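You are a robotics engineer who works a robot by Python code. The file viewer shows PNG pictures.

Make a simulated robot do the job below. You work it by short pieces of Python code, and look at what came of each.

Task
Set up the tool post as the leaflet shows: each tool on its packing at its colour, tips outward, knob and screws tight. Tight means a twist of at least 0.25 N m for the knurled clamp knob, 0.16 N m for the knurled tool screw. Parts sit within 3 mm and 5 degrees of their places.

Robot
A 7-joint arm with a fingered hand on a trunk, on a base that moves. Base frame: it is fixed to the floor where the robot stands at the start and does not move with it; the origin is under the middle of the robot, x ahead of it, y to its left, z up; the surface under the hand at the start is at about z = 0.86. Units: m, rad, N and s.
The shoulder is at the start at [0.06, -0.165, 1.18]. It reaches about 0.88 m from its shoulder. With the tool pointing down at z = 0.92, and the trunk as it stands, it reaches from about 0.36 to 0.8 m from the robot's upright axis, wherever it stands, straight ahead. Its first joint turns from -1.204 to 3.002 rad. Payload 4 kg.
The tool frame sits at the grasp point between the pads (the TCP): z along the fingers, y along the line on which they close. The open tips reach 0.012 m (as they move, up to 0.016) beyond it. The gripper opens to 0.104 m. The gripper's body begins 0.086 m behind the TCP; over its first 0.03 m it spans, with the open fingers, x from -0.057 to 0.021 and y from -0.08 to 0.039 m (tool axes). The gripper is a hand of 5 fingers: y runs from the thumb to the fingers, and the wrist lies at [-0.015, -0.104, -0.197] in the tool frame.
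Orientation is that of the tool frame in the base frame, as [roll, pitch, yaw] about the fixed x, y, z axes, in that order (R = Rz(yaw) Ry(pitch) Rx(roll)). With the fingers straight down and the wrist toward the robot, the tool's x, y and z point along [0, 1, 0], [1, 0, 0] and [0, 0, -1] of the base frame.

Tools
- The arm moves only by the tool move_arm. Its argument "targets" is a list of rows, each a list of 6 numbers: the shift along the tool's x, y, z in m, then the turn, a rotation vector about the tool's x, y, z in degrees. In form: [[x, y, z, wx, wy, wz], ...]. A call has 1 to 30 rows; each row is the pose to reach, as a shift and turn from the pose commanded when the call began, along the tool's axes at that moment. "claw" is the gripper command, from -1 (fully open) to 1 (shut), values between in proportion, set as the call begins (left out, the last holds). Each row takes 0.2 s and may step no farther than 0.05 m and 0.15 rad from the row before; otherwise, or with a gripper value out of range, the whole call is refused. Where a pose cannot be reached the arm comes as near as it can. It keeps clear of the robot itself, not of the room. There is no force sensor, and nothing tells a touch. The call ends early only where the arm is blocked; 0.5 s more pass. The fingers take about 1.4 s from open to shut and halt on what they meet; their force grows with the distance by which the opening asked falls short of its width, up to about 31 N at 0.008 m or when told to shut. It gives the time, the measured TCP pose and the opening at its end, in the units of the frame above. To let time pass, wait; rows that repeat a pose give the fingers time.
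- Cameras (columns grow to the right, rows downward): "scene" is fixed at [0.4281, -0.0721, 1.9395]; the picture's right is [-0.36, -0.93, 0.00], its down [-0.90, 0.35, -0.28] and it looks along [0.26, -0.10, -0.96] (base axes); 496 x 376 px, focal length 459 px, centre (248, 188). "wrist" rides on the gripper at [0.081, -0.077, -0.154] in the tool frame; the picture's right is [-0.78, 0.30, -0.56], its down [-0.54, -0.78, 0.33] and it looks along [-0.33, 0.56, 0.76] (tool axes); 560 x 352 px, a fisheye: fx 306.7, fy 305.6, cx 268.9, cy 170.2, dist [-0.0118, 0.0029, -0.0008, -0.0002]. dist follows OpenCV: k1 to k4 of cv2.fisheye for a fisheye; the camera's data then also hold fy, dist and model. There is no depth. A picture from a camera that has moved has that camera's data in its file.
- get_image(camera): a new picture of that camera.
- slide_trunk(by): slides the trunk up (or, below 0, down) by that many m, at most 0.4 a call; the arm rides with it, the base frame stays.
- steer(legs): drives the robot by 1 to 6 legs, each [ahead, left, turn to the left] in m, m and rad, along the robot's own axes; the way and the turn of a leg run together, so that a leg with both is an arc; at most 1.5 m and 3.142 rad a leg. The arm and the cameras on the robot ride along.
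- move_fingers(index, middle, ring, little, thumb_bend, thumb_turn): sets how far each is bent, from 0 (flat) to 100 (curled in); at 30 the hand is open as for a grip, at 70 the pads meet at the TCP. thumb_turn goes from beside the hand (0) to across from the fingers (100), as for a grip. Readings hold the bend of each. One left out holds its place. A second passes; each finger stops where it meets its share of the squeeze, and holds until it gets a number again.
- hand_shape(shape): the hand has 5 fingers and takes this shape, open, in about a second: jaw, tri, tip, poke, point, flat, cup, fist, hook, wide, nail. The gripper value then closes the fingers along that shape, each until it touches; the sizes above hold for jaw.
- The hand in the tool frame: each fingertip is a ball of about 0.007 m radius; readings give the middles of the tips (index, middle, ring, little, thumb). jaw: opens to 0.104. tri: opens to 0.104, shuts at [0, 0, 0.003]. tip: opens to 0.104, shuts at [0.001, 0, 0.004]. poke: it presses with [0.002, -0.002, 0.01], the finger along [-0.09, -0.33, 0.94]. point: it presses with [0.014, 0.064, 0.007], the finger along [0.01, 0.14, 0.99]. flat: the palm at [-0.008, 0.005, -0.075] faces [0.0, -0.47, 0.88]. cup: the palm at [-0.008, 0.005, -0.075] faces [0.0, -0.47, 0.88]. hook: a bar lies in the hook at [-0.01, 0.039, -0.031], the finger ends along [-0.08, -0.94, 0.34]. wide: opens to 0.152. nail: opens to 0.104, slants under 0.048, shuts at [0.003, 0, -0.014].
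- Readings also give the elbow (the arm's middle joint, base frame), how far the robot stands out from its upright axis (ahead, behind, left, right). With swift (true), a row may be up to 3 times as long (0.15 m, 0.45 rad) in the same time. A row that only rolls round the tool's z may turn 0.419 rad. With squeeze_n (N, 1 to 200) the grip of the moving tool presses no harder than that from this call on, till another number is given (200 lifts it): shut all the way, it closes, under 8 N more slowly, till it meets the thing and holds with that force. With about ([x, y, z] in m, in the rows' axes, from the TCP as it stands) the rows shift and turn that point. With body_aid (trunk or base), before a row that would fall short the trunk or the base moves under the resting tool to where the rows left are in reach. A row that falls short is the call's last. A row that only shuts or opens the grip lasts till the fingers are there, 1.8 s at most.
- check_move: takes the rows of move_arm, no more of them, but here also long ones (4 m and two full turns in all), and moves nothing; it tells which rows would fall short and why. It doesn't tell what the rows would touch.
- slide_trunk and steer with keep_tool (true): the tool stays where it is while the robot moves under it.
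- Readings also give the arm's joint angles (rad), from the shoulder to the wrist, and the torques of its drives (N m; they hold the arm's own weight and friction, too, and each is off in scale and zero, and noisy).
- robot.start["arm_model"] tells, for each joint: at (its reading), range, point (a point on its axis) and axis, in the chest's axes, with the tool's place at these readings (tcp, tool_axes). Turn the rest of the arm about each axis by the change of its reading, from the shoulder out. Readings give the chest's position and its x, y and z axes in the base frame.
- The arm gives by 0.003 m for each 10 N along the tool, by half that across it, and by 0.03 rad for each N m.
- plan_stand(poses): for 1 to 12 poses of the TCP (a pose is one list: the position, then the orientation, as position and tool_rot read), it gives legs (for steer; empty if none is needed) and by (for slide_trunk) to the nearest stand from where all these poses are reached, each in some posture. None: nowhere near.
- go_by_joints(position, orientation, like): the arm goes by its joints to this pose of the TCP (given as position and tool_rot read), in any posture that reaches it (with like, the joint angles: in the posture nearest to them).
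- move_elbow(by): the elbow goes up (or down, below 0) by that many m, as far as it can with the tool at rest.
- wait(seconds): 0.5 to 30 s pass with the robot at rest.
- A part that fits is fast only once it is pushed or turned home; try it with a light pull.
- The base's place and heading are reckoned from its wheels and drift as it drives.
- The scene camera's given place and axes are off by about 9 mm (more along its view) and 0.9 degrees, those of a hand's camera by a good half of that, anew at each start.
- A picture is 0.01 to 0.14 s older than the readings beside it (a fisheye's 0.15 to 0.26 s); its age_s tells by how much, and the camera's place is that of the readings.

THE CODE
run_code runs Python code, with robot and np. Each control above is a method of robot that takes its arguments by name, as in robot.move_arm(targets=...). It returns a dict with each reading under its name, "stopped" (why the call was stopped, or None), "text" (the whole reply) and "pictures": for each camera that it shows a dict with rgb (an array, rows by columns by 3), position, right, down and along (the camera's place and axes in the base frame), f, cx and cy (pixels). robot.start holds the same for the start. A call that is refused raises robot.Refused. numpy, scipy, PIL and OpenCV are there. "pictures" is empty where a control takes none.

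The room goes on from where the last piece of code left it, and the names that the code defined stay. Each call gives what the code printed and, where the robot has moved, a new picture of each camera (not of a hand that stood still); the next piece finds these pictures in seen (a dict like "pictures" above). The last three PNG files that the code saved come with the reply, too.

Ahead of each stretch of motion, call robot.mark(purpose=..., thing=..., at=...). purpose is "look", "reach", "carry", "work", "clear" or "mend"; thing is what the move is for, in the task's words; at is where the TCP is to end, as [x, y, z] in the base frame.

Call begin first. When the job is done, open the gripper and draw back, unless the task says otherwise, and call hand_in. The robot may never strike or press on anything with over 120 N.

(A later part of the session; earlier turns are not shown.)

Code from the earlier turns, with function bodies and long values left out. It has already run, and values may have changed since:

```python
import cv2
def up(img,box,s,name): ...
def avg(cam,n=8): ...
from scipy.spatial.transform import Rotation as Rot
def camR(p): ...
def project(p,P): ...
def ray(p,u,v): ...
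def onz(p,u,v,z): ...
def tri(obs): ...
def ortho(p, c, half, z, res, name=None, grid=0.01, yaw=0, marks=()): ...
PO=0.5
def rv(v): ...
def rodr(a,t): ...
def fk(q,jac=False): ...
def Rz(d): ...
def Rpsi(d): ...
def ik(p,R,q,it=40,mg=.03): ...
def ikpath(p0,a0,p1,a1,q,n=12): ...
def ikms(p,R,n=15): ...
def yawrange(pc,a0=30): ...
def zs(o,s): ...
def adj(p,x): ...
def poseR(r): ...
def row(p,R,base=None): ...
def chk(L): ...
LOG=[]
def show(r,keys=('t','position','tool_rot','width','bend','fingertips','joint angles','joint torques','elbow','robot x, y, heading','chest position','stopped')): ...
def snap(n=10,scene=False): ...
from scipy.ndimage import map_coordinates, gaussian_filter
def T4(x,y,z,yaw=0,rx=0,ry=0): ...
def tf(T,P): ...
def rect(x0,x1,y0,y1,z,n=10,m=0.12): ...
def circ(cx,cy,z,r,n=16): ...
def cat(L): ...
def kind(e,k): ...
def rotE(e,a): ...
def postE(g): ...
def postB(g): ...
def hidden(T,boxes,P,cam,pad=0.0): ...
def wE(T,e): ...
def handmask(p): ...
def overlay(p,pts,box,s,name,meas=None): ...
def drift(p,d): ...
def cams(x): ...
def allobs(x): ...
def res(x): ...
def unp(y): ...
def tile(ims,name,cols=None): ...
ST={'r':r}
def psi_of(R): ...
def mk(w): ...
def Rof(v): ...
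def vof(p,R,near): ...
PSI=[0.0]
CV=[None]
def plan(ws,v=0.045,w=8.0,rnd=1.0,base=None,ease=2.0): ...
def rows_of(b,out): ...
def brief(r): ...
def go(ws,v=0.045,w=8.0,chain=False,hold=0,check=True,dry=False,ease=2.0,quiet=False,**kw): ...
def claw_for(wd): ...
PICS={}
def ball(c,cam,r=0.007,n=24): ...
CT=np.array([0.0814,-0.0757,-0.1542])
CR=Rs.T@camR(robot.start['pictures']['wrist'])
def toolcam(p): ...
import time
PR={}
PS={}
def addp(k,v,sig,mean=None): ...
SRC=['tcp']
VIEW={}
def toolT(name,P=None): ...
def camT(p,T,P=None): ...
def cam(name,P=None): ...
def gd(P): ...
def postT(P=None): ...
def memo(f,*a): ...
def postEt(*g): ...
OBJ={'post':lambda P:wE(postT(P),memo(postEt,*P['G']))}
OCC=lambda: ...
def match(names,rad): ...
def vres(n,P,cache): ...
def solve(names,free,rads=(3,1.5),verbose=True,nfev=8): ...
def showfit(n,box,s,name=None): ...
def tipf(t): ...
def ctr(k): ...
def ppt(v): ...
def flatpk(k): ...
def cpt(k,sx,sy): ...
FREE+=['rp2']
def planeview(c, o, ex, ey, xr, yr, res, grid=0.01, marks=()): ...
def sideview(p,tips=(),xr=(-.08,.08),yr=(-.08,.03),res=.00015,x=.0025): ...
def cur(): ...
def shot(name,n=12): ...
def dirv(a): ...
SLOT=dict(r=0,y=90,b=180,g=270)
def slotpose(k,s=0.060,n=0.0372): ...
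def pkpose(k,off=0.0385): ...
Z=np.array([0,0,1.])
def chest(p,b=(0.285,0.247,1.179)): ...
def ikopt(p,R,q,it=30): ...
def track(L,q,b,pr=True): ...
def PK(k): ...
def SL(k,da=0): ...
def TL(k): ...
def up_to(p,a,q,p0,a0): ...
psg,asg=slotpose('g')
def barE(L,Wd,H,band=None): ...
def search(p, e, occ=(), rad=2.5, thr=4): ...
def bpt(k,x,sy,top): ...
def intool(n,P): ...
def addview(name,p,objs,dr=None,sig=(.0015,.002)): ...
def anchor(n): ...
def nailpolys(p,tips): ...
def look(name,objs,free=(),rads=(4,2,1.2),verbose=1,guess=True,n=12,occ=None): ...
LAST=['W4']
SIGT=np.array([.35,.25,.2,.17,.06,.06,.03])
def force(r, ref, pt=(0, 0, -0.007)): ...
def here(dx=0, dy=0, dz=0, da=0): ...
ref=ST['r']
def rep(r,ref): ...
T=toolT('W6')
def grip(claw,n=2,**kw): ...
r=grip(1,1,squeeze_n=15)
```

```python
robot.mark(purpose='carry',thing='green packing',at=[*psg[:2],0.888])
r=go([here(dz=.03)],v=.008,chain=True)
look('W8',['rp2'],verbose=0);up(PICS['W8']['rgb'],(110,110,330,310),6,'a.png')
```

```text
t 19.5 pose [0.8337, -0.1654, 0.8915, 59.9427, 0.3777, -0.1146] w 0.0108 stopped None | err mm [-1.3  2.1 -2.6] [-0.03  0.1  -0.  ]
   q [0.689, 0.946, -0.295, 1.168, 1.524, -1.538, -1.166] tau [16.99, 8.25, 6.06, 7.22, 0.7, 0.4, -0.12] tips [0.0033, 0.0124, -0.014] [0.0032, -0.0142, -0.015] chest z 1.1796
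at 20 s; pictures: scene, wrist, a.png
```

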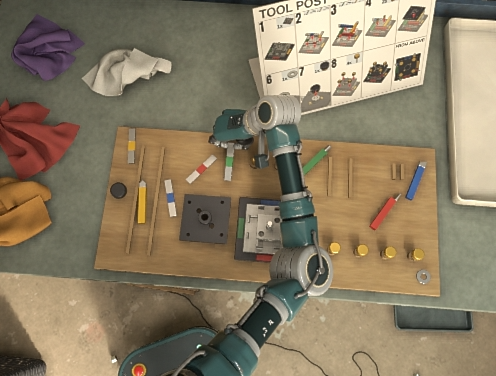

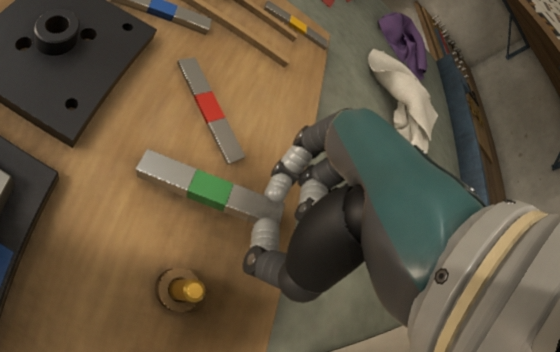

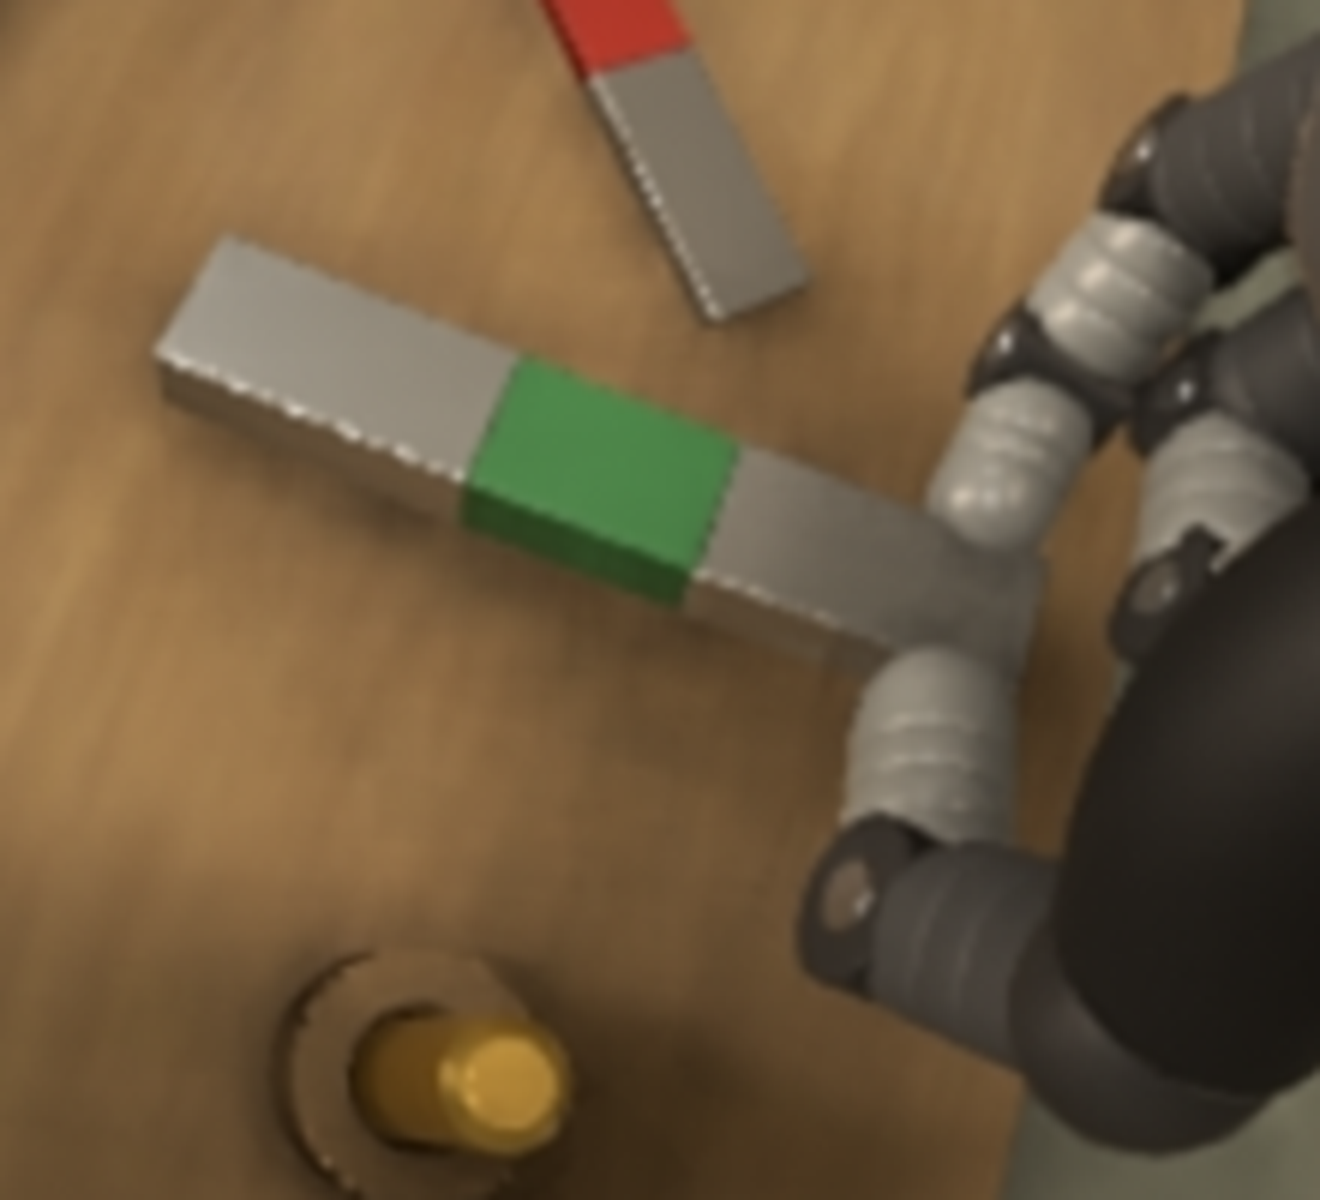

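```python
SRC[0]='cam'
def resync():
    # keep each view's fitted pose when the pose source changes
    for n,V in VIEW.items():
        p=V['p']
        if p.get('model')=='fisheye': PR['e_'+n][:3]+=p['tcp']-(p['position']-camR(p)@CR.T@CT)
resync()
for n in VIEW:
    if 'e_'+n in PS: PS['e_'+n][1][:]=[.001]*3+[.002]*3
VIEW['W7']['objs']=['rp2']
solve(list(VIEW),FREE,(1.5,1.2),verbose=2)
FL=np.diag([1.,-1,-1,1])
def heldT(v): return T4(v[0],v[1],v[2],v[3],v[4],v[5])@FL   # part frame (z up) in the tool frame
def addheld(key,view,edges,v,sig=(.01,.005,.02,10,10,30)):
    addp(key,v,sig);OBJ[key]=lambda P:wE(toolT(view,P)@heldT(P[key]),edges(P));VIEW[view]['objs'].append(key)
def hpt(key,X): return lambda P,n:tf(toolT(n,P)@heldT(P[key]),X)
pkE=lambda k:(lambda P:memo(barE,P['pk'][0],P['pk'][1],P[k+'h'][0],P['pk'][2]))
z8=zs((110,110),6)
addheld('h8','W8',pkE('gp'),[.037,0,.006,0,0,-20])
VIEW['W8']['pts']=[(hpt('h8',[.046,.008,.009]),z8(155,352),.5),(hpt('h8',[.046,-.008,.009]),z8(229,235),.5),(hpt('h8',[.012,.008,.009]),z8(467,484),.5),(hpt('h8',[-.012,.008,.009]),z8(695,573),.5),(hpt('h8',[-.012,.008,0]),z8(682,605),.5),(hpt('h8',[-.012,-.008,.009]),z8(741,447),.5),(hpt('h8',[-.046,-.008,.009]),z8(1046,568),1)]
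solve(['W8'],['h8'],(0,0,2,1.2))
T=toolT('W8')@heldT(PR['h8']);print(tf(T,[[.046,0,0],[-.046,0,0]]),PR['zb'],tf(np.linalg.inv(heldT(PR['h8'])),np.array(ST['r']['fingertips'])[[0,4]]))
showfit('W8',(110,110,330,310),6,'a.png')
```

```text
X [ 0.0031  0.0052 -0.0071  0.0049  0.004   0.0041] +- [0.0005 0.0006 0.0015 0.0021 0.0017 0.0027]
SCN [-0.0107 -0.0059 -0.0039 -0.0003 -0.0053 -0.0067] +- [0.0039 0.004  0.0029 0.0036 0.0035 0.0033]
dr0 [-0.0035  0.0007 -0.0047] +- [0.0022 0.002  0.0027]
zb [0.8697] +- [0.0012]
G [0.0752 0.0096 0.056  0.0241 0.0593 0.0724 0.0241 0.017  0.0061 0.0281 0.048 ] +- [0.0002 0.0004 0.0002 0.0005 0.0002 0.0002 0.0001 0.0001 0.0001 0.0001 0.0004]
post [  0.6103  -0.1775 -25.1226] +- [0.001  0.0008 0.1971]
pk [0.0916 0.0158 0.0242] +- [0.0003 0.0001 0.0001]
rp [  0.8623  -0.0837 -65.0577] +- [0.0009 0.0006 0.524 ]
yp [  0.9307   0.0639 -18.7117] +- [0.0012 0.0009 0.2808]
gp [  0.7994  -0.1483 -30.1   ] +- [0.0009 0.0005 0.2113]
bp [ 0.7679  0.0145 -9.4367] +- [0.001  0.0007 0.2675]
rph [0.0034] +- [0.0002]
yph [0.0055] +- [0.0002]
gph [0.0092] +- [0.0001]
bph [0.0071] +- [0.0002]
rp2 [  0.8119  -0.0789 -65.4551] +- [0.0009 0.0006 0.219 ]
e_W0 [-0.0001  0.      0.0002  0.0001  0.0005 -0.    ] +- [0.001  0.001  0.0008 0.0015 0.0017 0.0019]
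e_W1 [ 0.0005  0.0002 -0.0006  0.0001 -0.0008  0.0008] +- [0.0007 0.0008 0.0006 0.0014 0.0016 0.0012]
e_W2 [ 0.0011  0.0006  0.0006  0.0001  0.0005 -0.0003] +- [0.0005 0.0007 0.0004 0.0015 0.0017 0.0011]
e_W3 [ 0.0001 -0.0005 -0.0006 -0.0013 -0.0014  0.0009] +- [0.0005 0.0007 0.0005 0.0013 0.0015 0.0012]
e_W4 [ 0.0001  0.0008  0.001  -0.0003  0.0006 -0.0001] +- [0.0004 0.0004 0.0005 0.0017 0.0017 0.0012]
e_W5 [-0.0001  0.0002  0.0005 -0.0004  0.0009  0.0001] +- [0.0004 0.0004 0.0005 0.0017 0.0018 0.0015]
e_W6 [-0.0005 -0.0003 -0.0003  0.0002  0.0003 -0.0007] +- [0.0004 0.0004 0.0005 0.0017 0.0018 0.0014]
e_W7 [-0.0003 -0.0002 -0.0005  0.0002 -0.0003 -0.0003] +- [0.0005 0.0006 0.0006 0.0019 0.0019 0.0019]
e_W8 [-0.0007 -0.0008 -0.0004  0.0003 -0.0001 -0.0004] +- [0.0005 0.0005 0.0006 0.002  0.0019 0.0019]
{'S0': (413, 0.12), 'W0': (218, 0.18), 'W1': (312, 0.17), 'W2': (162, 0.12), 'S2': (130, 0.1), 'W3': (276, 0.17), 'W4': (132, 0.19), 'W5': (81, 0.11), 'W6': (84, 0.15), 'W7': (28, 0.1), 'W8': (30, 0.12)} cost 353.7 21.6
h8 [  0.0372  -0.0008   0.0066  -3.0875   2.0812 -17.1897] +- [0.0001 0.0003 0.0005 0.4233 0.7753 0.807 ]
e_W8 [-0.0007 -0.0008 -0.0004  0.0003 -0.0001 -0.0004] +- [0.0003 0.0004 0.0006 0.0019 0.0019 0.0019]
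{'W8': (93, 0.18)} cost 23.8 1.4
[[ 0.7617 -0.1302  0.8702]
 [ 0.8401 -0.1699  0.8975]] [0.8697] [[-0.0391 -0.011   0.0098]
 [-0.0381  0.0156  0.0102]]
at 20 s; pictures: a.png
```

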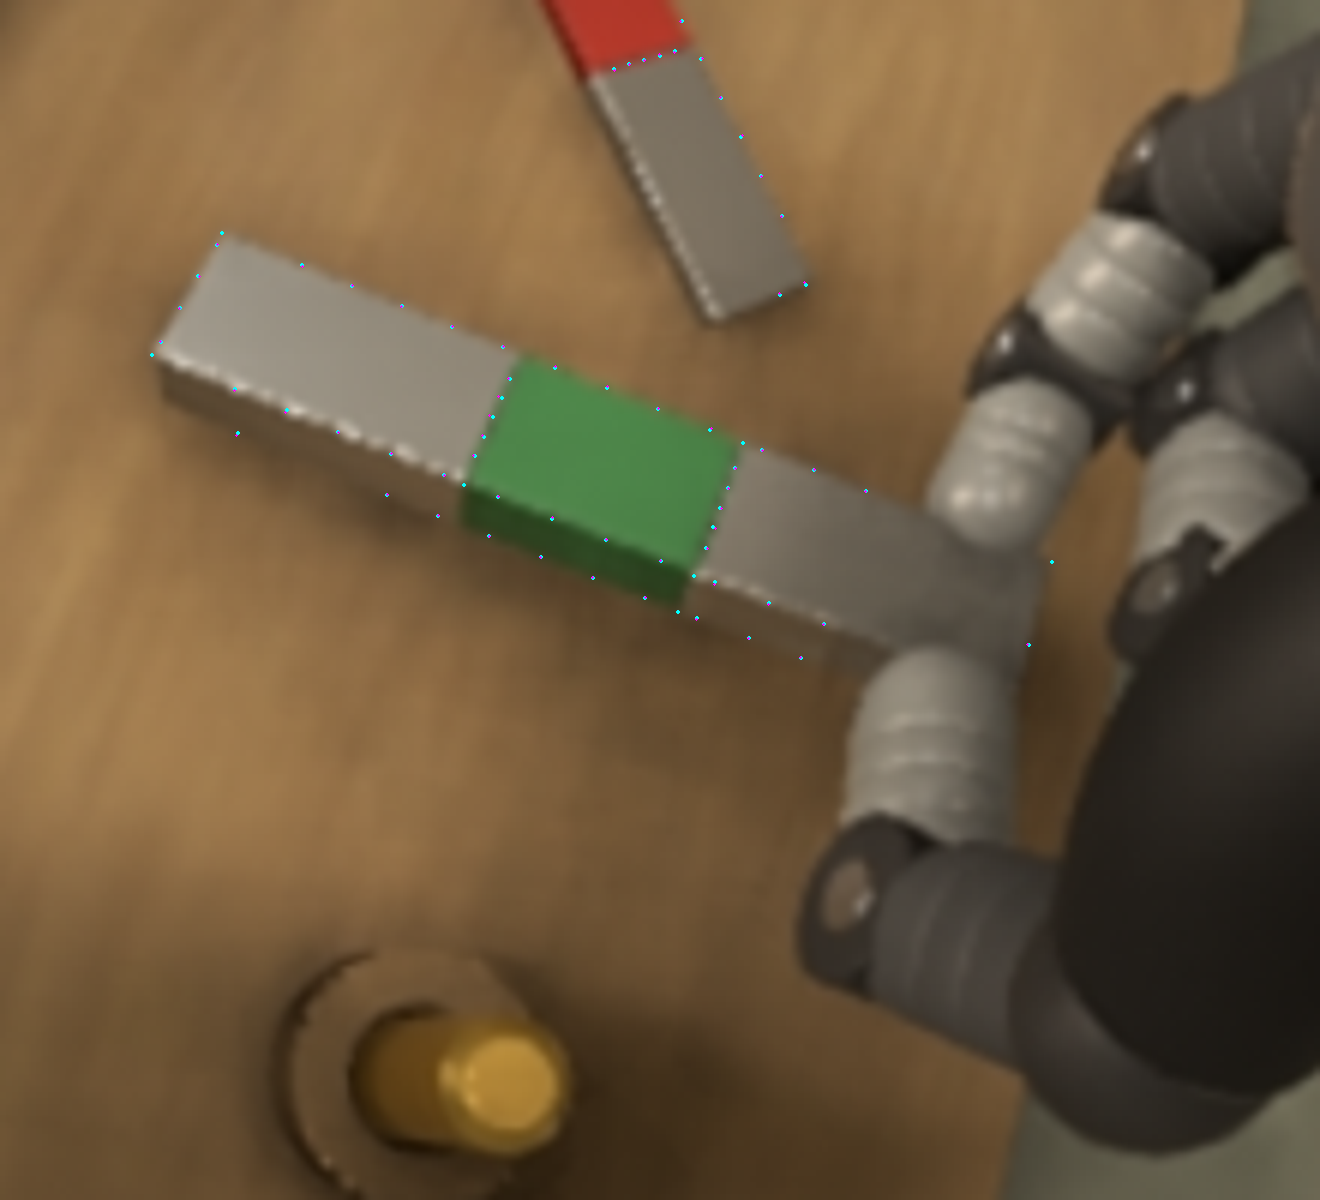

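```python
r=grip(1,3,squeeze_n=200)
r=go([here(dz=.012)],v=.006,chain=True,hold=2)
def lookheld(name,objs,prevkey,key,edges,rads=(5,3,1.5,1.2),free=()):
    look(name,objs,free=free,verbose=0)
    addheld(key,name,edges,PR[prevkey] if isinstance(prevkey,str) else prevkey)
    solve([name],[key]+list(free),rads)
lookheld('W9',['rp2'],'h8','h9',pkE('gp'))
T=toolT('W9')@heldT(PR['h9']);print(tf(T,[[.046,0,0],[-.046,0,0]]),PR['zb'],tf(np.linalg.inv(heldT(PR['h9'])),np.array(ST['r']['fingertips'])[[0,4]]))
showfit('W9',(110,110,330,310),6,'a.png')
```

```text
t 20.2 pose [0.8336, -0.1656, 0.8914, 59.9427, 0.3777, -0.1146] w 0.0093 stopped None | err mm [-1.4  1.9 -2.7] [-0.03  0.1  -0.  ]
   q [0.689, 0.946, -0.295, 1.166, 1.524, -1.538, -1.168] tau [17.3, 7.58, 5.77, 6.77, 0.63, 0.34, -0.12] tips [0.0027, 0.0121, -0.013] [0.0032, -0.0142, -0.015] chest z 1.1796
t 21.7 pose [0.835, -0.1665, 0.9029, 59.9427, 0.3777, -0.1146] w 0.0094 stopped None | err mm [-0.   1.  -3.2] [-0.03  0.1  -0.  ]
   q [0.707, 0.953, -0.293, 1.18, 1.525, -1.559, -1.147] tau [17.42, 7.42, 5.81, 7.03, 0.66, 0.39, -0.1] tips [0.0027, 0.0121, -0.013] [0.0032, -0.0142, -0.015] chest z 1.1796
h9 [  0.0374  -0.0027   0.0016  -0.2457   1.7506 -24.8681] +- [0.0002 0.0007 0.0015 0.7294 1.5403 1.235 ]
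e_W9 [ 0.     -0.0016  0.0005 -0.      0.0001  0.    ] +- [0.0004 0.0004 0.0006 0.002  0.0019 0.0019]
{'W9': (57, 0.11)} cost 14.1 1.6
[[ 0.7633 -0.1313  0.8829]
 [ 0.8358 -0.1725  0.9218]] [0.8697] [[-0.0377 -0.0147 -0.0009]
 [-0.0379  0.0116  0.0004]]
at 22 s; pictures: scene, wrist, a.png
```

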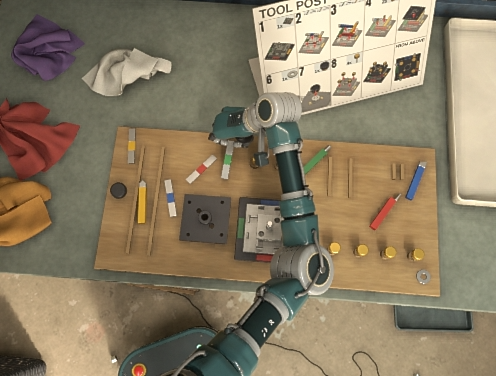

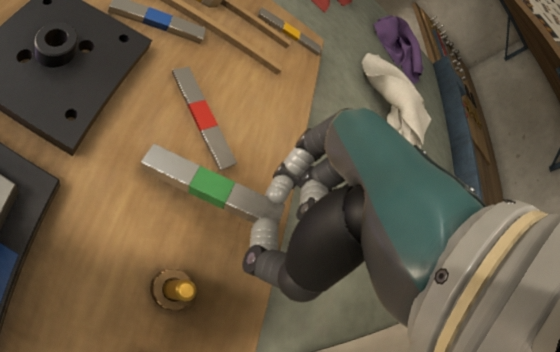

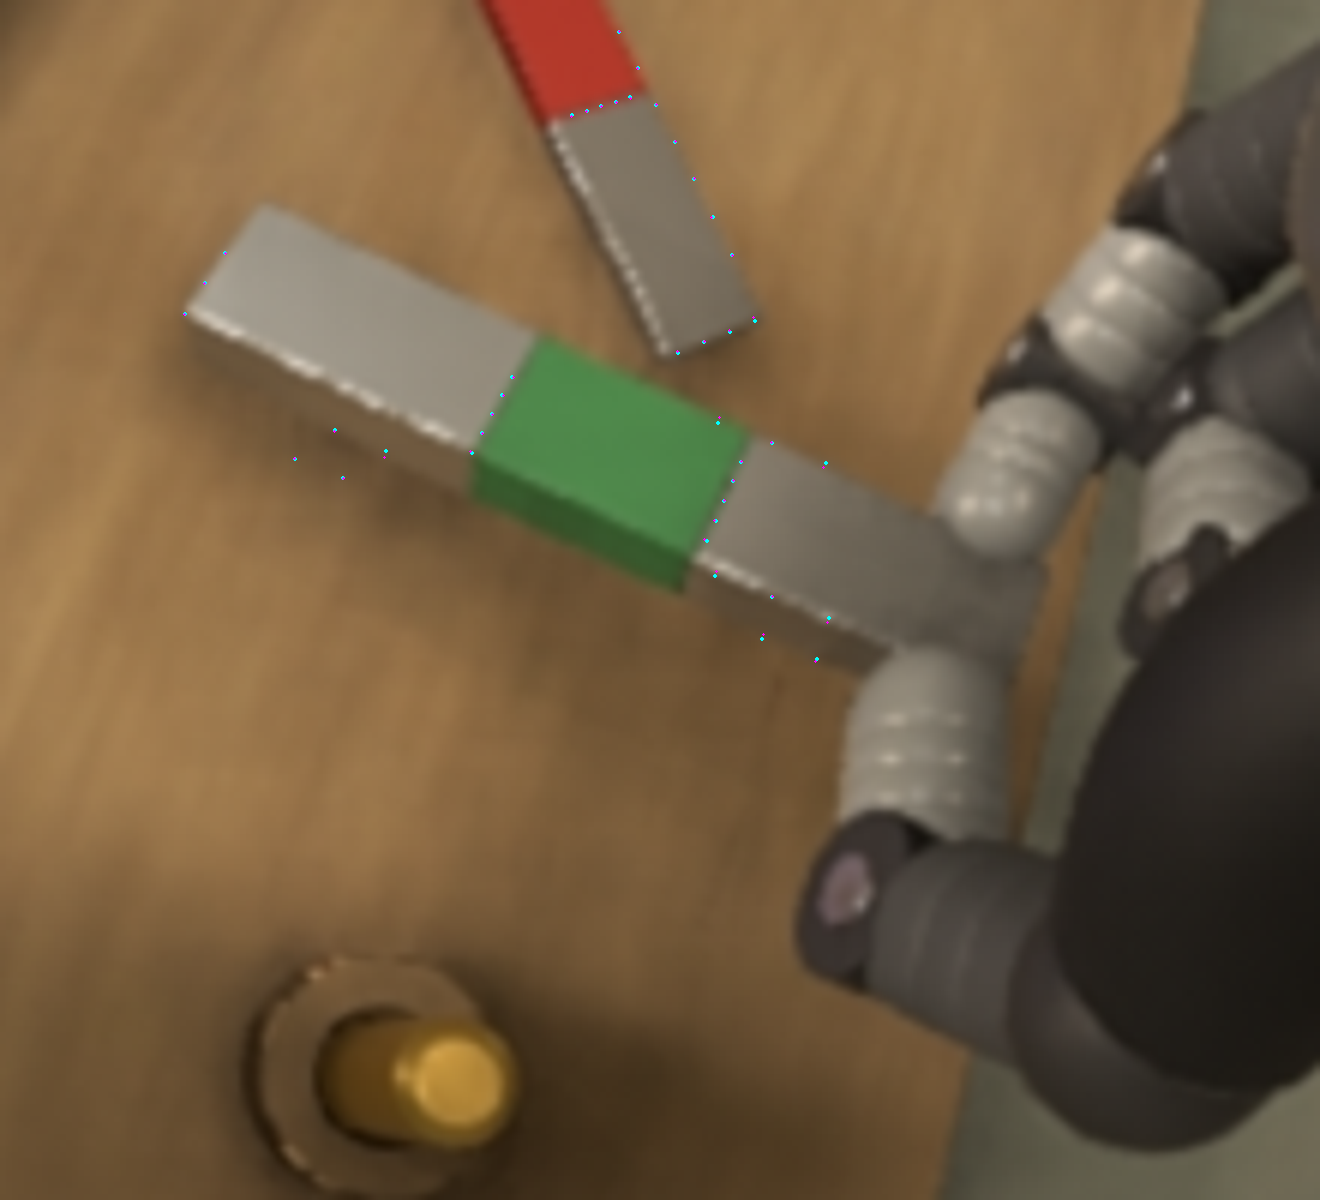

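```python
def gradims(p,sg):
    k='g%.1f'%sg
    if k not in p:
        f=np.sqrt(p['f32']+8)*16
        gx=gaussian_filter(f,(sg,sg,0),order=(0,1,0))*sg;gy=gaussian_filter(f,(sg,sg,0),order=(1,0,0))*sg
        m=(cv2.dilate(handmask(p),np.ones((5,5),np.uint8))==0)[...,None];p[k]=np.concatenate([gx*m,gy*m],2).astype(np.float32)
    return p[k]
def escore(p,c,e,sg,cap=14):
    P,D,N,K=e;v=c['position']-P;f=(v*N).sum(1)/np.linalg.norm(v,axis=1)
    ok=np.where(K==1,f<.02,np.where((K==2)|(K==4)|(K==5),f>.02,K!=3));P=P[ok];D=D[ok]
    uv=project(c,P);t=project(c,P+D*1e-4)-uv;t/=np.linalg.norm(t,axis=1)[:,None];g=gradims(p,sg)
    u=(uv[:,0]-PO).astype(np.float32)[None];w_=(uv[:,1]-PO).astype(np.float32)[None]
    a=cv2.remap(g[...,:3],u,w_,cv2.INTER_LINEAR)[0];b=cv2.remap(g[...,3:],u,w_,cv2.INTER_LINEAR)[0]
    s_=np.linalg.norm(a*t[:,1:]-b*t[:,:1],axis=1)-0.7*np.linalg.norm(a*t[:,:1]+b*t[:,1:],axis=1)
    return np.tanh(s_/cap).sum()
def cem(view,key,sig,objs=None,n=150,its=14,seed=0,tries=2):
    p=VIEW[view]['p'];objs=objs or [key];best=(-1e9,None);rg=np.random.default_rng(seed);x0=PR[key].copy();sig=np.array(sig,float)
    def f(x,sg):
        P=dict(PR);P[key]=x;c=cam(view,P);return sum(escore(p,c,OBJ[o](P),sg) for o in objs)-1.0*(((x-x0)/(sig+1e-12))**2).sum()
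    for tr in range(tries):
        mu=x0.copy();Cv=np.diag(sig**2+1e-18)
        for it in range(its):
            X=rg.multivariate_normal(mu,Cv,n,method='cholesky');sg=2.0 if it<4 else(1.3 if it<9 else .8);sc_=np.array([f(x,sg) for x in X]);E=X[np.argsort(-sc_)[:n//7]]
            Cv=0.35*Cv+0.65*((E-mu).T@(E-mu))/len(E)+1e-18*np.eye(len(mu));mu=E.mean(0)
        s_=f(mu,.8)
        if s_>best[0]: best=(s_,mu)
    PR[key][:]=best[1];return best
def pinchpts(key,tips,xyz,sg=.001):
    pass
t0=time.time();PR['h9'][:]=PR['h8'];print(cem('W9','h9',[.002,.002,.004,4,3,7]),time.time()-t0)
VIEW['W9']['M']={};solve(['W9'],['h9'],(2,1.2))
T=toolT('W9')@heldT(PR['h9']);print(tf(T,[[.046,0,0],[-.046,0,0]]),PR['zb'],tf(np.linalg.inv(heldT(PR['h9'])),np.array(ST['r']['fingertips'])[[0,4]]))
showfit('W9',(110,110,330,310),6,'a.png')
```

```text
(np.float64(29.891533383067973), array([  0.037 ,   0.0014,   0.0066,   1.635 ,   1.6564, -18.6061])) 13.468432426452637
h9 [  0.0366   0.0021   0.0074   2.5491  -0.1091 -19.8842] +- [0.0001 0.0004 0.0007 0.5076 0.8182 0.8636]
e_W9 [ 0.     -0.0016  0.0005  0.      0.0001 -0.    ] +- [0.0004 0.0004 0.0006 0.002  0.0019 0.0019]
{'W9': (81, 0.11)} cost 10.8 2.0
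[[ 0.7662 -0.125   0.8807]
 [ 0.8391 -0.1713  0.9123]] [0.8697] [[-0.0384 -0.0115  0.0078]
 [-0.0397  0.0148  0.0095]]
at 22 s; pictures: a.png
```

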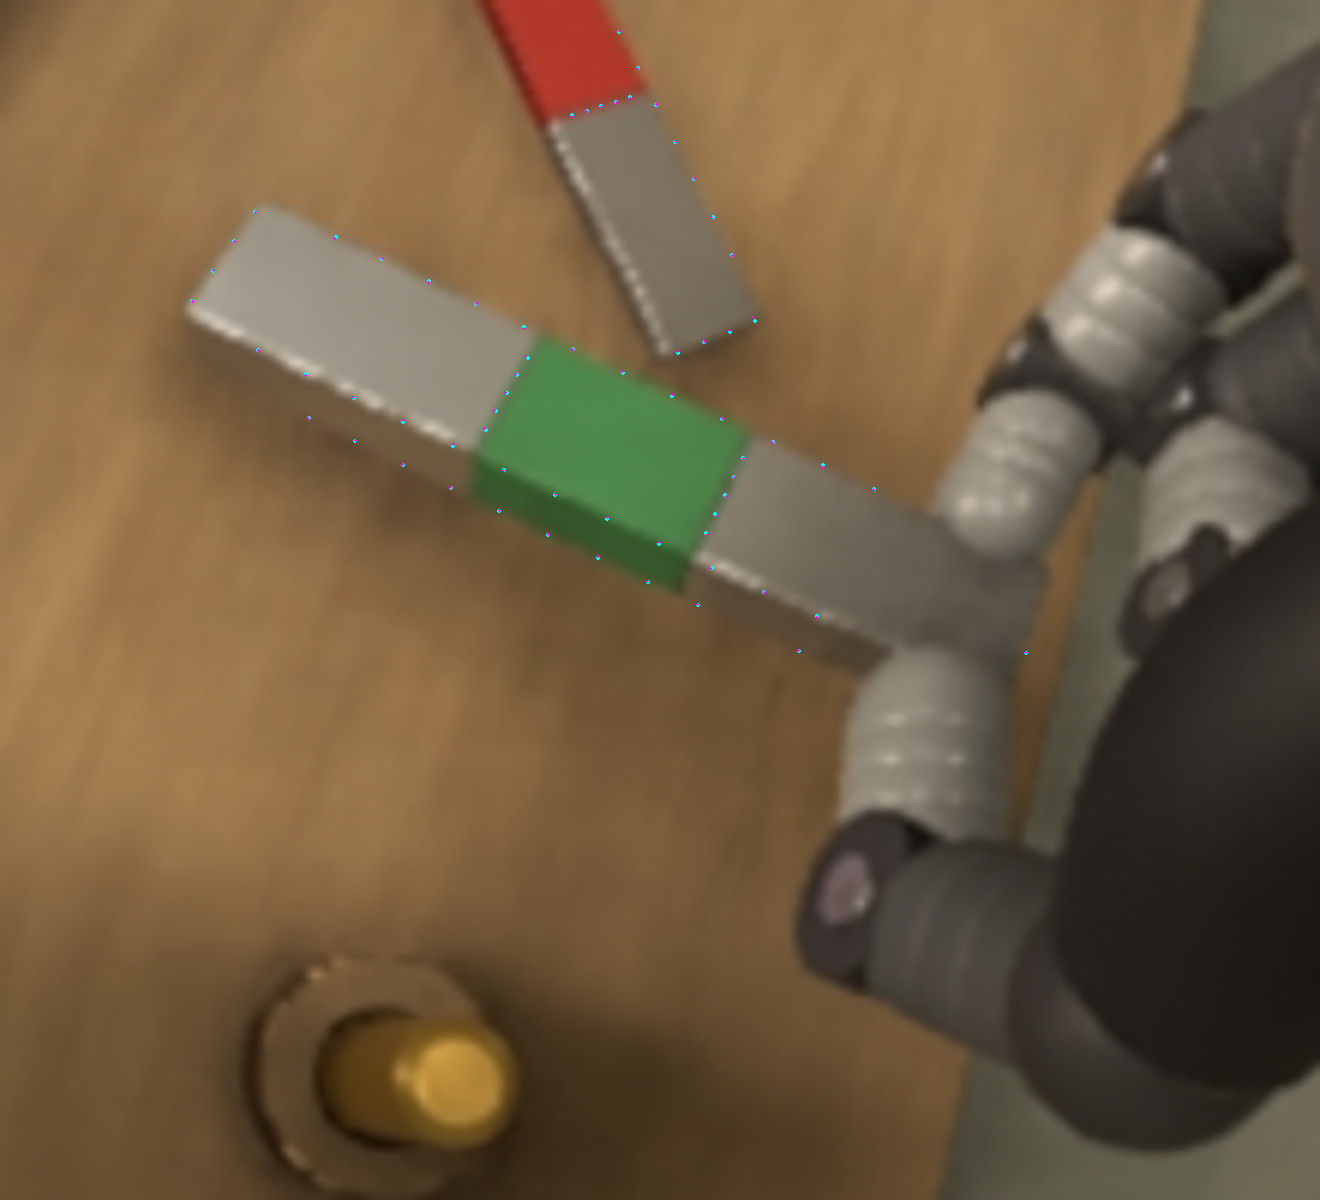

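```python
anchor('W9')
psg,asg=slotpose('g',s=.063);asg-=360
r=go([([.80,-.14,.975],45),([.68,-.085,.98],-45),([*psg[:2],.955],asg-2)],chain=True,w=7.5)
```

```text
t 27.6 pose [0.5688, -0.113, 0.9551, -117.5591, 0.3204, 0.0573] w 0.0086 stopped None | err mm [2.1 3.1 0.1] [-0.44  0.32  0.06]
   q [2.382, 1.407, -2.539, 2.398, 1.421, -2.005, 2.967] tau [7.98, -8.65, 5.62, 1.21, -0.07, -1.1, -0.09] tips [0.0049, 0.0114, -0.0134] [0.0029, -0.0138, -0.0138] chest z 1.1801
at 28 s; pictures: scene, wrist
```

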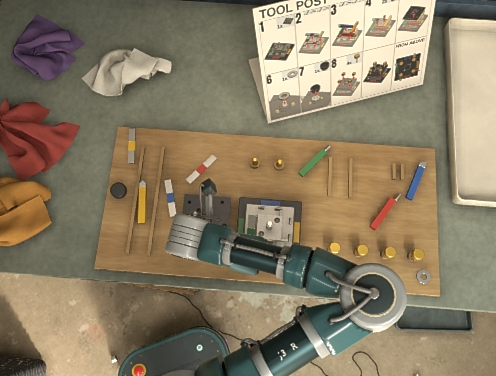

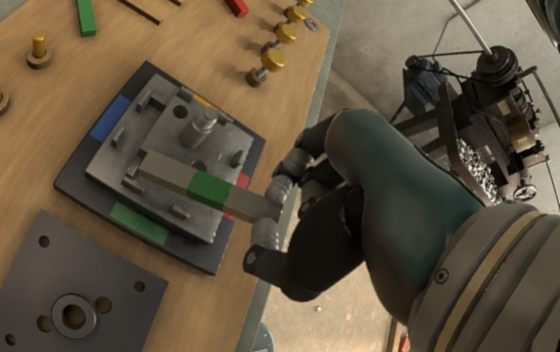

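```python
def barbox(h,L=.092): return [(-L/2,L/2,-.008,.008,0,h)]
def lookheld(name,objs,prev,key,edges,boxes,hs=(.0015,.0015,.002,3,2,4),es=(.002,.002,.002,.002,.002,.004),free=(),verbose=1,tries=1):
    look(name,[],guess=False)
    V=VIEW[name];addheld(key,name,edges,PR[prev] if isinstance(prev,str) else prev)
    if hs is not None: cem(name,key,hs,n=100,its=12,tries=tries)
    if objs:
        if es is not None: cem(name,'e_'+name,es,objs,n=70,its=10,tries=1)
        V['objs']=list(objs)+[key]
    for rad in(2.5,1.5,1.2):
        match([name],rad)
        V['occ']=[(toolT(name)@heldT(PR[key]),[tuple(np.array(b)+[-.001,.001]*3) for b in boxes])]
        c=cam(name);c['sm']=V['p']['sm']
        for ob in objs: V['M'][ob]=search(c,OBJ[ob](PR),OCC()+V['occ'],rad)
        V['occ']=[]
        solve([name],[key]+list(free),(0,),verbose=verbose if rad==1.2 else 0)
def inslot(T,k):
    # pose of a bar (x toward its rear) in slot axes: s outward along the slot, n outward from the middle, height over the floor
    a=PR['post'][2]+SLOT[k];S=T4(*PR['post'][:2],PR['zb'][0]+PR['G'][3],a+90);return np.linalg.inv(S)@T
def slotrep(T,k,L=.092):
    M=inslot(T,k);P=tf(M,[[L/2,0,0],[-L/2,0,0]]);e=Rot.from_matrix(M[:3,:3]).as_euler('ZYX',degrees=True)
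    print('rear s,n,h',(P[0]*[-1000,1000,1000]).round(1),'front',(P[1]*[-1000,1000,1000]).round(1),'yaw,pitch,roll',e.round(1))
lookheld('W10',['post'],'h9','h10',pkE('gp'),barbox(.009))
slotrep(toolT('W10')@heldT(PR['h10']),'g')
showfit('W10',(45,50,315,290),5,'a.png')
```

```text
h10 [  0.0363   0.0009   0.0103   0.1758   1.8074 -21.107 ] +- [0.0001 0.0003 0.0006 0.4703 0.8108 0.8368]
e_W10 [ 0.0055  0.0014  0.0003 -0.001  -0.0023 -0.0088] +- [0.0002 0.0001 0.0002 0.0014 0.0015 0.0012]
{'W10': (220, 0.2)} cost 74.8 35.6
rear s,n,h [-18.5  42.4  34. ] front [67.2 45.5 67.3] yaw,pitch,roll [-2.1 21.2  2.1]
at 28 s; pictures: a.png
```

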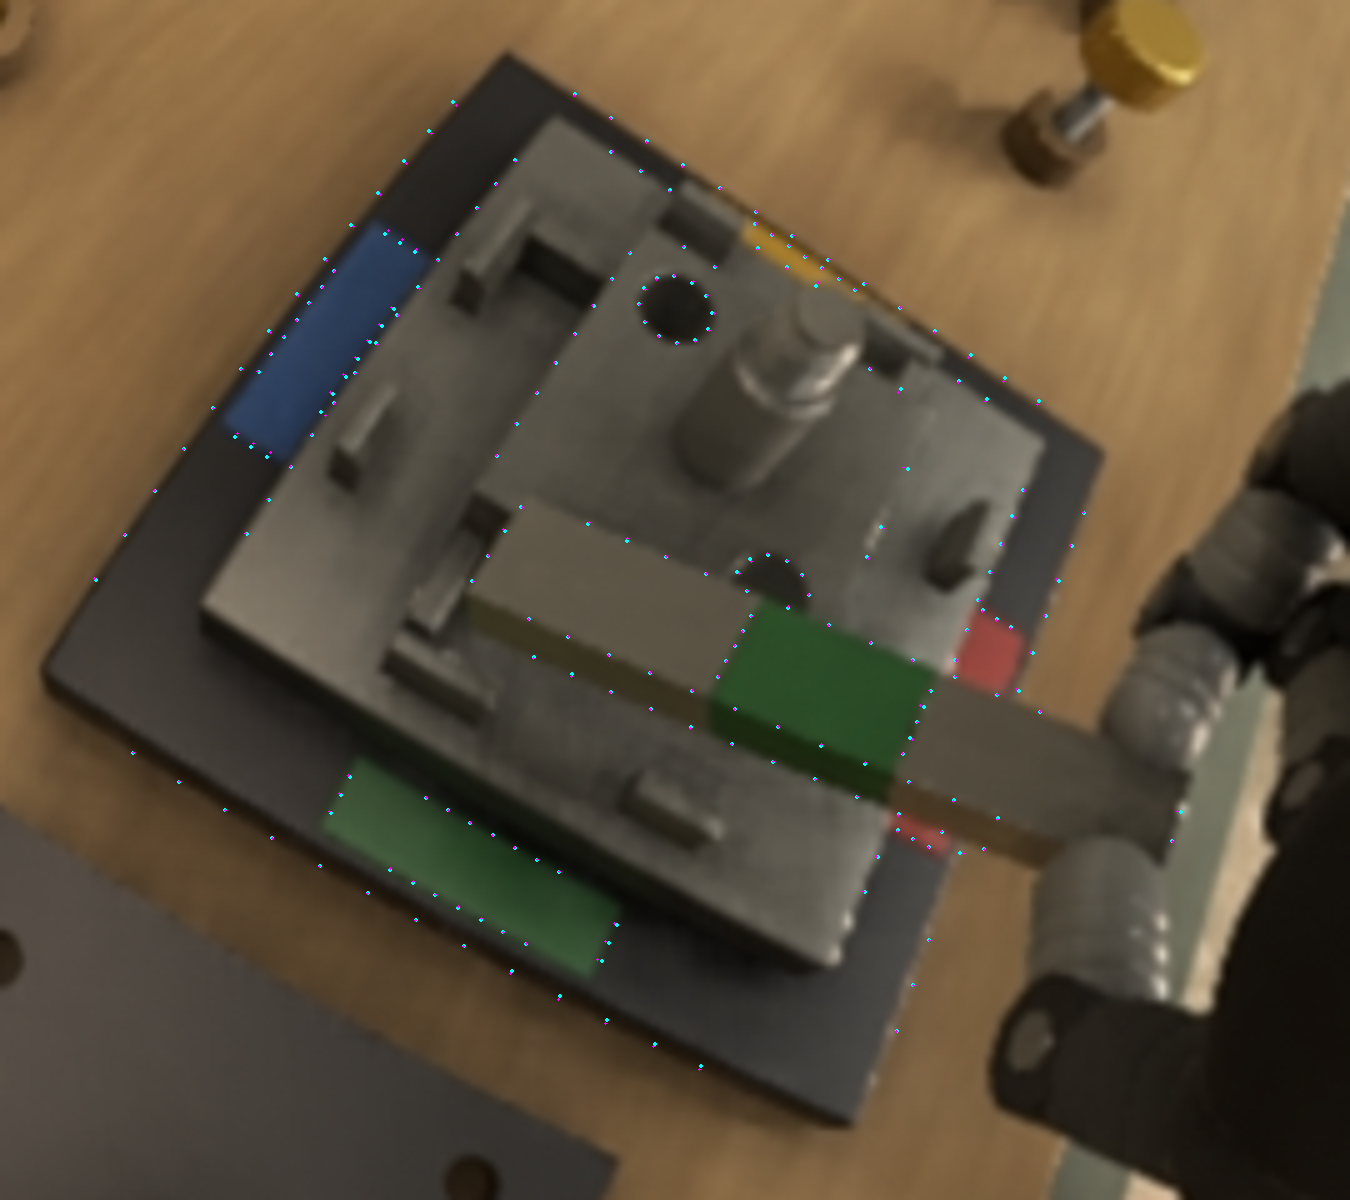

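```python
_vres=vres
def vres(n,P,cache):
    r=_vres(n,P,cache);ex=VIEW[n].get('extra',[])
    return np.concatenate([r]+[np.atleast_1d(f(P)) for f in ex]) if ex else r
def pinchc(key,view,sg=.0005,z=None):
    t=np.array(VIEW[view]['p']['r']['fingertips'])[[0,4]].mean(0)
    def f(P):
        q=tf(np.linalg.inv(heldT(P[key])),t)
        return [q[1]/sg] if z is None else [q[1]/sg,(q[2]-z)/.001]
    return f
for v,k in(('W8','h8'),('W9','h9'),('W10','h10')): VIEW[v]['extra']=[pinchc(k,v,.0007)]
# the stud's and lugs' edges are left out; held bars hide parts of the post
_match=match
def match(names,rad):
    for n in names:
        V=VIEW[n];c=cam(n)
        if 'sm' not in V['p']: V['p']['sm']=gaussian_filter(V['p']['f32'],(.5,.5,0))
        c['sm']=V['p']['sm'];H=V.get('held');oc=[(toolT(n)@heldT(PR[H[0]]),[tuple(np.array(b)+[-.001,.001]*3) for b in H[1]])] if H else []
        for ob in V['objs']: V['M'][ob]=search(c,OBJ[ob](PR),OCC()+V.get('occ',[])+([] if H and ob==H[0] else oc),rad)
VIEW['W10']['held']=('h10',barbox(.009))
solve(list(VIEW),FREE+['h8','h9','h10'],(0,1.5,1.2),verbose=2)
slotrep(toolT('W10')@heldT(PR['h10']),'g')
for v,k in(('W8','h8'),('W9','h9'),('W10','h10')): print(tf(np.linalg.inv(heldT(PR[k])),np.array(VIEW[v]['p']['r']['fingertips'])[[0,4]]))
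print(intool('W6',np.r_[PR['gp'][:2],PR['zb'][0]]+0.038*dirv(PR['gp'][2])))
```

```text
X [ 0.0027  0.0052 -0.0105  0.0055  0.0051  0.0032] +- [0.0005 0.0005 0.0009 0.0019 0.0016 0.0024]
SCN [-0.0094 -0.003  -0.0084  0.0012 -0.0054 -0.0058] +- [0.0038 0.0039 0.0025 0.0036 0.0035 0.003 ]
dr0 [-0.003   0.0003 -0.0079] +- [0.0021 0.0018 0.0027]
zb [0.8715] +- [0.0009]
G [0.0752 0.0101 0.0561 0.0243 0.0594 0.0724 0.0241 0.0171 0.0061 0.0282 0.0483] +- [0.0002 0.0004 0.0002 0.0004 0.0002 0.0002 0.0001 0.0001 0.0001 0.0001 0.0004]
post [  0.6079  -0.1778 -25.3268] +- [0.0006 0.0007 0.1768]
pk [0.0918 0.0159 0.0243] +- [0.0002 0.0001 0.0001]
rp [  0.8607  -0.0841 -65.0592] +- [0.0007 0.0006 0.5164]
yp [  0.9294   0.0639 -18.6921] +- [0.0009 0.0008 0.2673]
gp [  0.7977  -0.1488 -30.0706] +- [0.0005 0.0004 0.1944]
bp [ 0.7661  0.0144 -9.4878] +- [0.0007 0.0006 0.2543]
rph [0.0034] +- [0.0002]
yph [0.0054] +- [0.0002]
gph [0.0092] +- [0.0001]
bph [0.0071] +- [0.0002]
rp2 [  0.8102  -0.0792 -65.4158] +- [0.0006 0.0005 0.1982]
h8 [  0.0384  -0.0025   0.0044  -2.972    2.1368 -17.4832] +- [0.0004 0.0004 0.0009 0.4165 0.8012 0.7376]
h9 [  0.0377   0.0005   0.0055   2.4725  -0.0975 -19.8979] +- [0.0004 0.0004 0.0009 0.4516 0.8676 0.7365]
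h10 [  0.0374  -0.0008   0.0082   0.2747   1.8239 -21.3452] +- [0.0004 0.0004 0.0009 0.4471 0.8474 0.752 ]
e_W0 [-0.0001  0.      0.0003  0.0004  0.001   0.0001] +- [0.001  0.001  0.0008 0.0015 0.0017 0.0019]
e_W1 [-0.0002 -0.0008 -0.0003  0.0001 -0.0009  0.0024] +- [0.0006 0.0006 0.0006 0.0014 0.0015 0.0011]
e_W2 [ 0.0015 -0.      0.0005  0.0004  0.0004  0.0007] +- [0.0005 0.0006 0.0004 0.0015 0.0017 0.0011]
e_W3 [-0.0004  0.0002 -0.0008 -0.0008 -0.0004  0.0032] +- [0.0005 0.0006 0.0004 0.0012 0.0015 0.0011]
e_W4 [ 0.0001  0.0011  0.0009 -0.0003  0.0008  0.0005] +- [0.0004 0.0004 0.0004 0.0016 0.0017 0.0012]
e_W5 [-0.0001  0.0005  0.0003 -0.0003  0.001   0.0004] +- [0.0004 0.0004 0.0005 0.0017 0.0018 0.0014]
e_W6 [-0.0004  0.0001 -0.0005  0.0002  0.0004 -0.0004] +- [0.0004 0.0004 0.0005 0.0017 0.0018 0.0014]
e_W7 [-0.0003  0.     -0.0005  0.0003 -0.0004 -0.0002] +- [0.0005 0.0006 0.0006 0.0019 0.0019 0.0019]
e_W8 [-0.0007 -0.0006 -0.0003  0.0002 -0.0001 -0.0003] +- [0.0005 0.0005 0.0006 0.002  0.0019 0.0019]
e_W9 [ 0.     -0.0013  0.0005 -0.      0.0001  0.0001] +- [0.0005 0.0005 0.0007 0.002  0.0019 0.0019]
e_W10 [ 0.0014  0.0003  0.0001 -0.0011 -0.0017 -0.0066] +- [0.001  0.0009 0.0005 0.0016 0.0016 0.0014]
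{'S0': (413, 0.11), 'W0': (218, 0.18), 'W1': (312, 0.17), 'W2': (166, 0.11), 'S2': (130, 0.1), 'W3': (276, 0.19), 'W4': (132, 0.19), 'W5': (81, 0.11), 'W6': (84, 0.15), 'W7': (28, 0.11), 'W8': (95, 0.18), 'W9': (82, 0.11), 'W10': (223, 0.19)} cost 460.9 46.1
rear s,n,h [-18.3  42.3  33.8] front [67.3 45.4 67.3] yaw,pitch,roll [-2.1 21.4  2.1]
[[-0.0397 -0.0128  0.0073]
 [-0.0388  0.0138  0.0077]]
[[-0.0387 -0.0131  0.0056]
 [-0.04    0.0132  0.0073]]
[[-0.0381 -0.0121  0.0087]
 [-0.0402  0.0131  0.0075]]
[ 0.0025 -0.0025 -0.0079]
at 28 s; pictures: none, as the robot has not moved
```

```python
def slotT(k): return T4(*PR['post'][:2],PR['zb'][0]+PR['G'][3],PR['post'][2]+SLOT[k]+90)
def goal(view,key,k,X,s=None,n=None,h=None,level=False):
    # tool pose that puts the held bar's point X at s,n,h with the bar along the slot
    Tt=toolT(view);Hh=heldT(PR[key]);M=inslot(Tt@Hh,k);p0=tf(M,X)
    yaw=np.degrees(np.arctan2(M[1,0],M[0,0]));R=Rz(-yaw)@M[:3,:3]
    if level: R=np.eye(3)
    tgt=np.array([-s if s is not None else p0[0],n if n is not None else p0[1],h if h is not None else p0[2]])
    M2=np.eye(4);M2[:3,:3]=R;M2[:3,3]=tgt-R@np.array(X);T=slotT(k)@M2@np.linalg.inv(Hh)
    v=vof(T[:3,3],T[:3,:3],PSI[0]);return (v[:3],v[3],v[4],v[5])
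def lookheld(name,objs,prev,key,edges,boxes,hs=(.0015,.0015,.002,2.5,2,3),es=(.002,.002,.002,.002,.002,.004),free=(),verbose=1,tries=1,pc=.0008,hsig=(.01,.005,.02,10,10,30),guess=True):
    look(name,[],guess=guess)
    V=VIEW[name];addheld(key,name,edges,PR[prev] if isinstance(prev,str) else prev,hsig);V['held']=(key,boxes)
    if pc: V['extra']=[pinchc(key,name,pc)]
    if hs is not None: cem(name,key,hs,n=90,its=12,tries=tries)
    if objs and es is not None: cem(name,'e_'+name,es,objs,n=60,its=10,tries=1)
    V['objs']=list(objs)+[key]
    solve([name],[key]+list(free),(2.5,1.5,1.2),verbose=verbose)
anchor('W10')
REAR=[.046,0,0]
g1=goal('W10','h10','g',REAR,s=-.0155,n=.0383,h=.030);g2=goal('W10','h10','g',REAR,s=-.0155,n=.0383,h=.013)
r=go([g1,g2],v=.008,chain=True)
lookheld('W11',['post'],'h10','h11',pkE('gp'),barbox(.009))
slotrep(toolT('W11')@heldT(PR['h11']),'g')
showfit('W11',(45,50,315,290),5,'a.png')
```

```text
t 29.4 pose [0.5628, -0.1187, 0.9343, -115.3818, 0.2058, 0.1146] w 0.0086 stopped None | err mm [-2.5 -2.4  0.5] [-0.22 -0.08  0.16]
   q [2.311, 1.454, -2.529, 2.416, 1.321, -1.998, 2.925] tau [7.67, -8.45, 5.23, 1.99, -0.16, -1.06, -0.1] tips [0.0049, 0.0114, -0.0134] [0.0029, -0.0138, -0.0138] chest z 1.1768
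h11 [  0.0371  -0.0017   0.0088  -1.7341   2.8691 -21.1002] +- [0.0001 0.0003 0.0005 0.4129 0.8287 0.7532]
e_W11 [-0.0003  0.0003  0.0005  0.0003  0.0012  0.0032] +- [0.0001 0.0001 0.0002 0.0013 0.0013 0.001 ]
{'W11': (225, 0.2)} cost 66.1 3.3
rear s,n,h [-13.5  38.2  12.3] front [72.3 35.9 45.2] yaw,pitch,roll [ 1.5 21.   2.9]
at 29 s; pictures: scene, wrist, a.png
```

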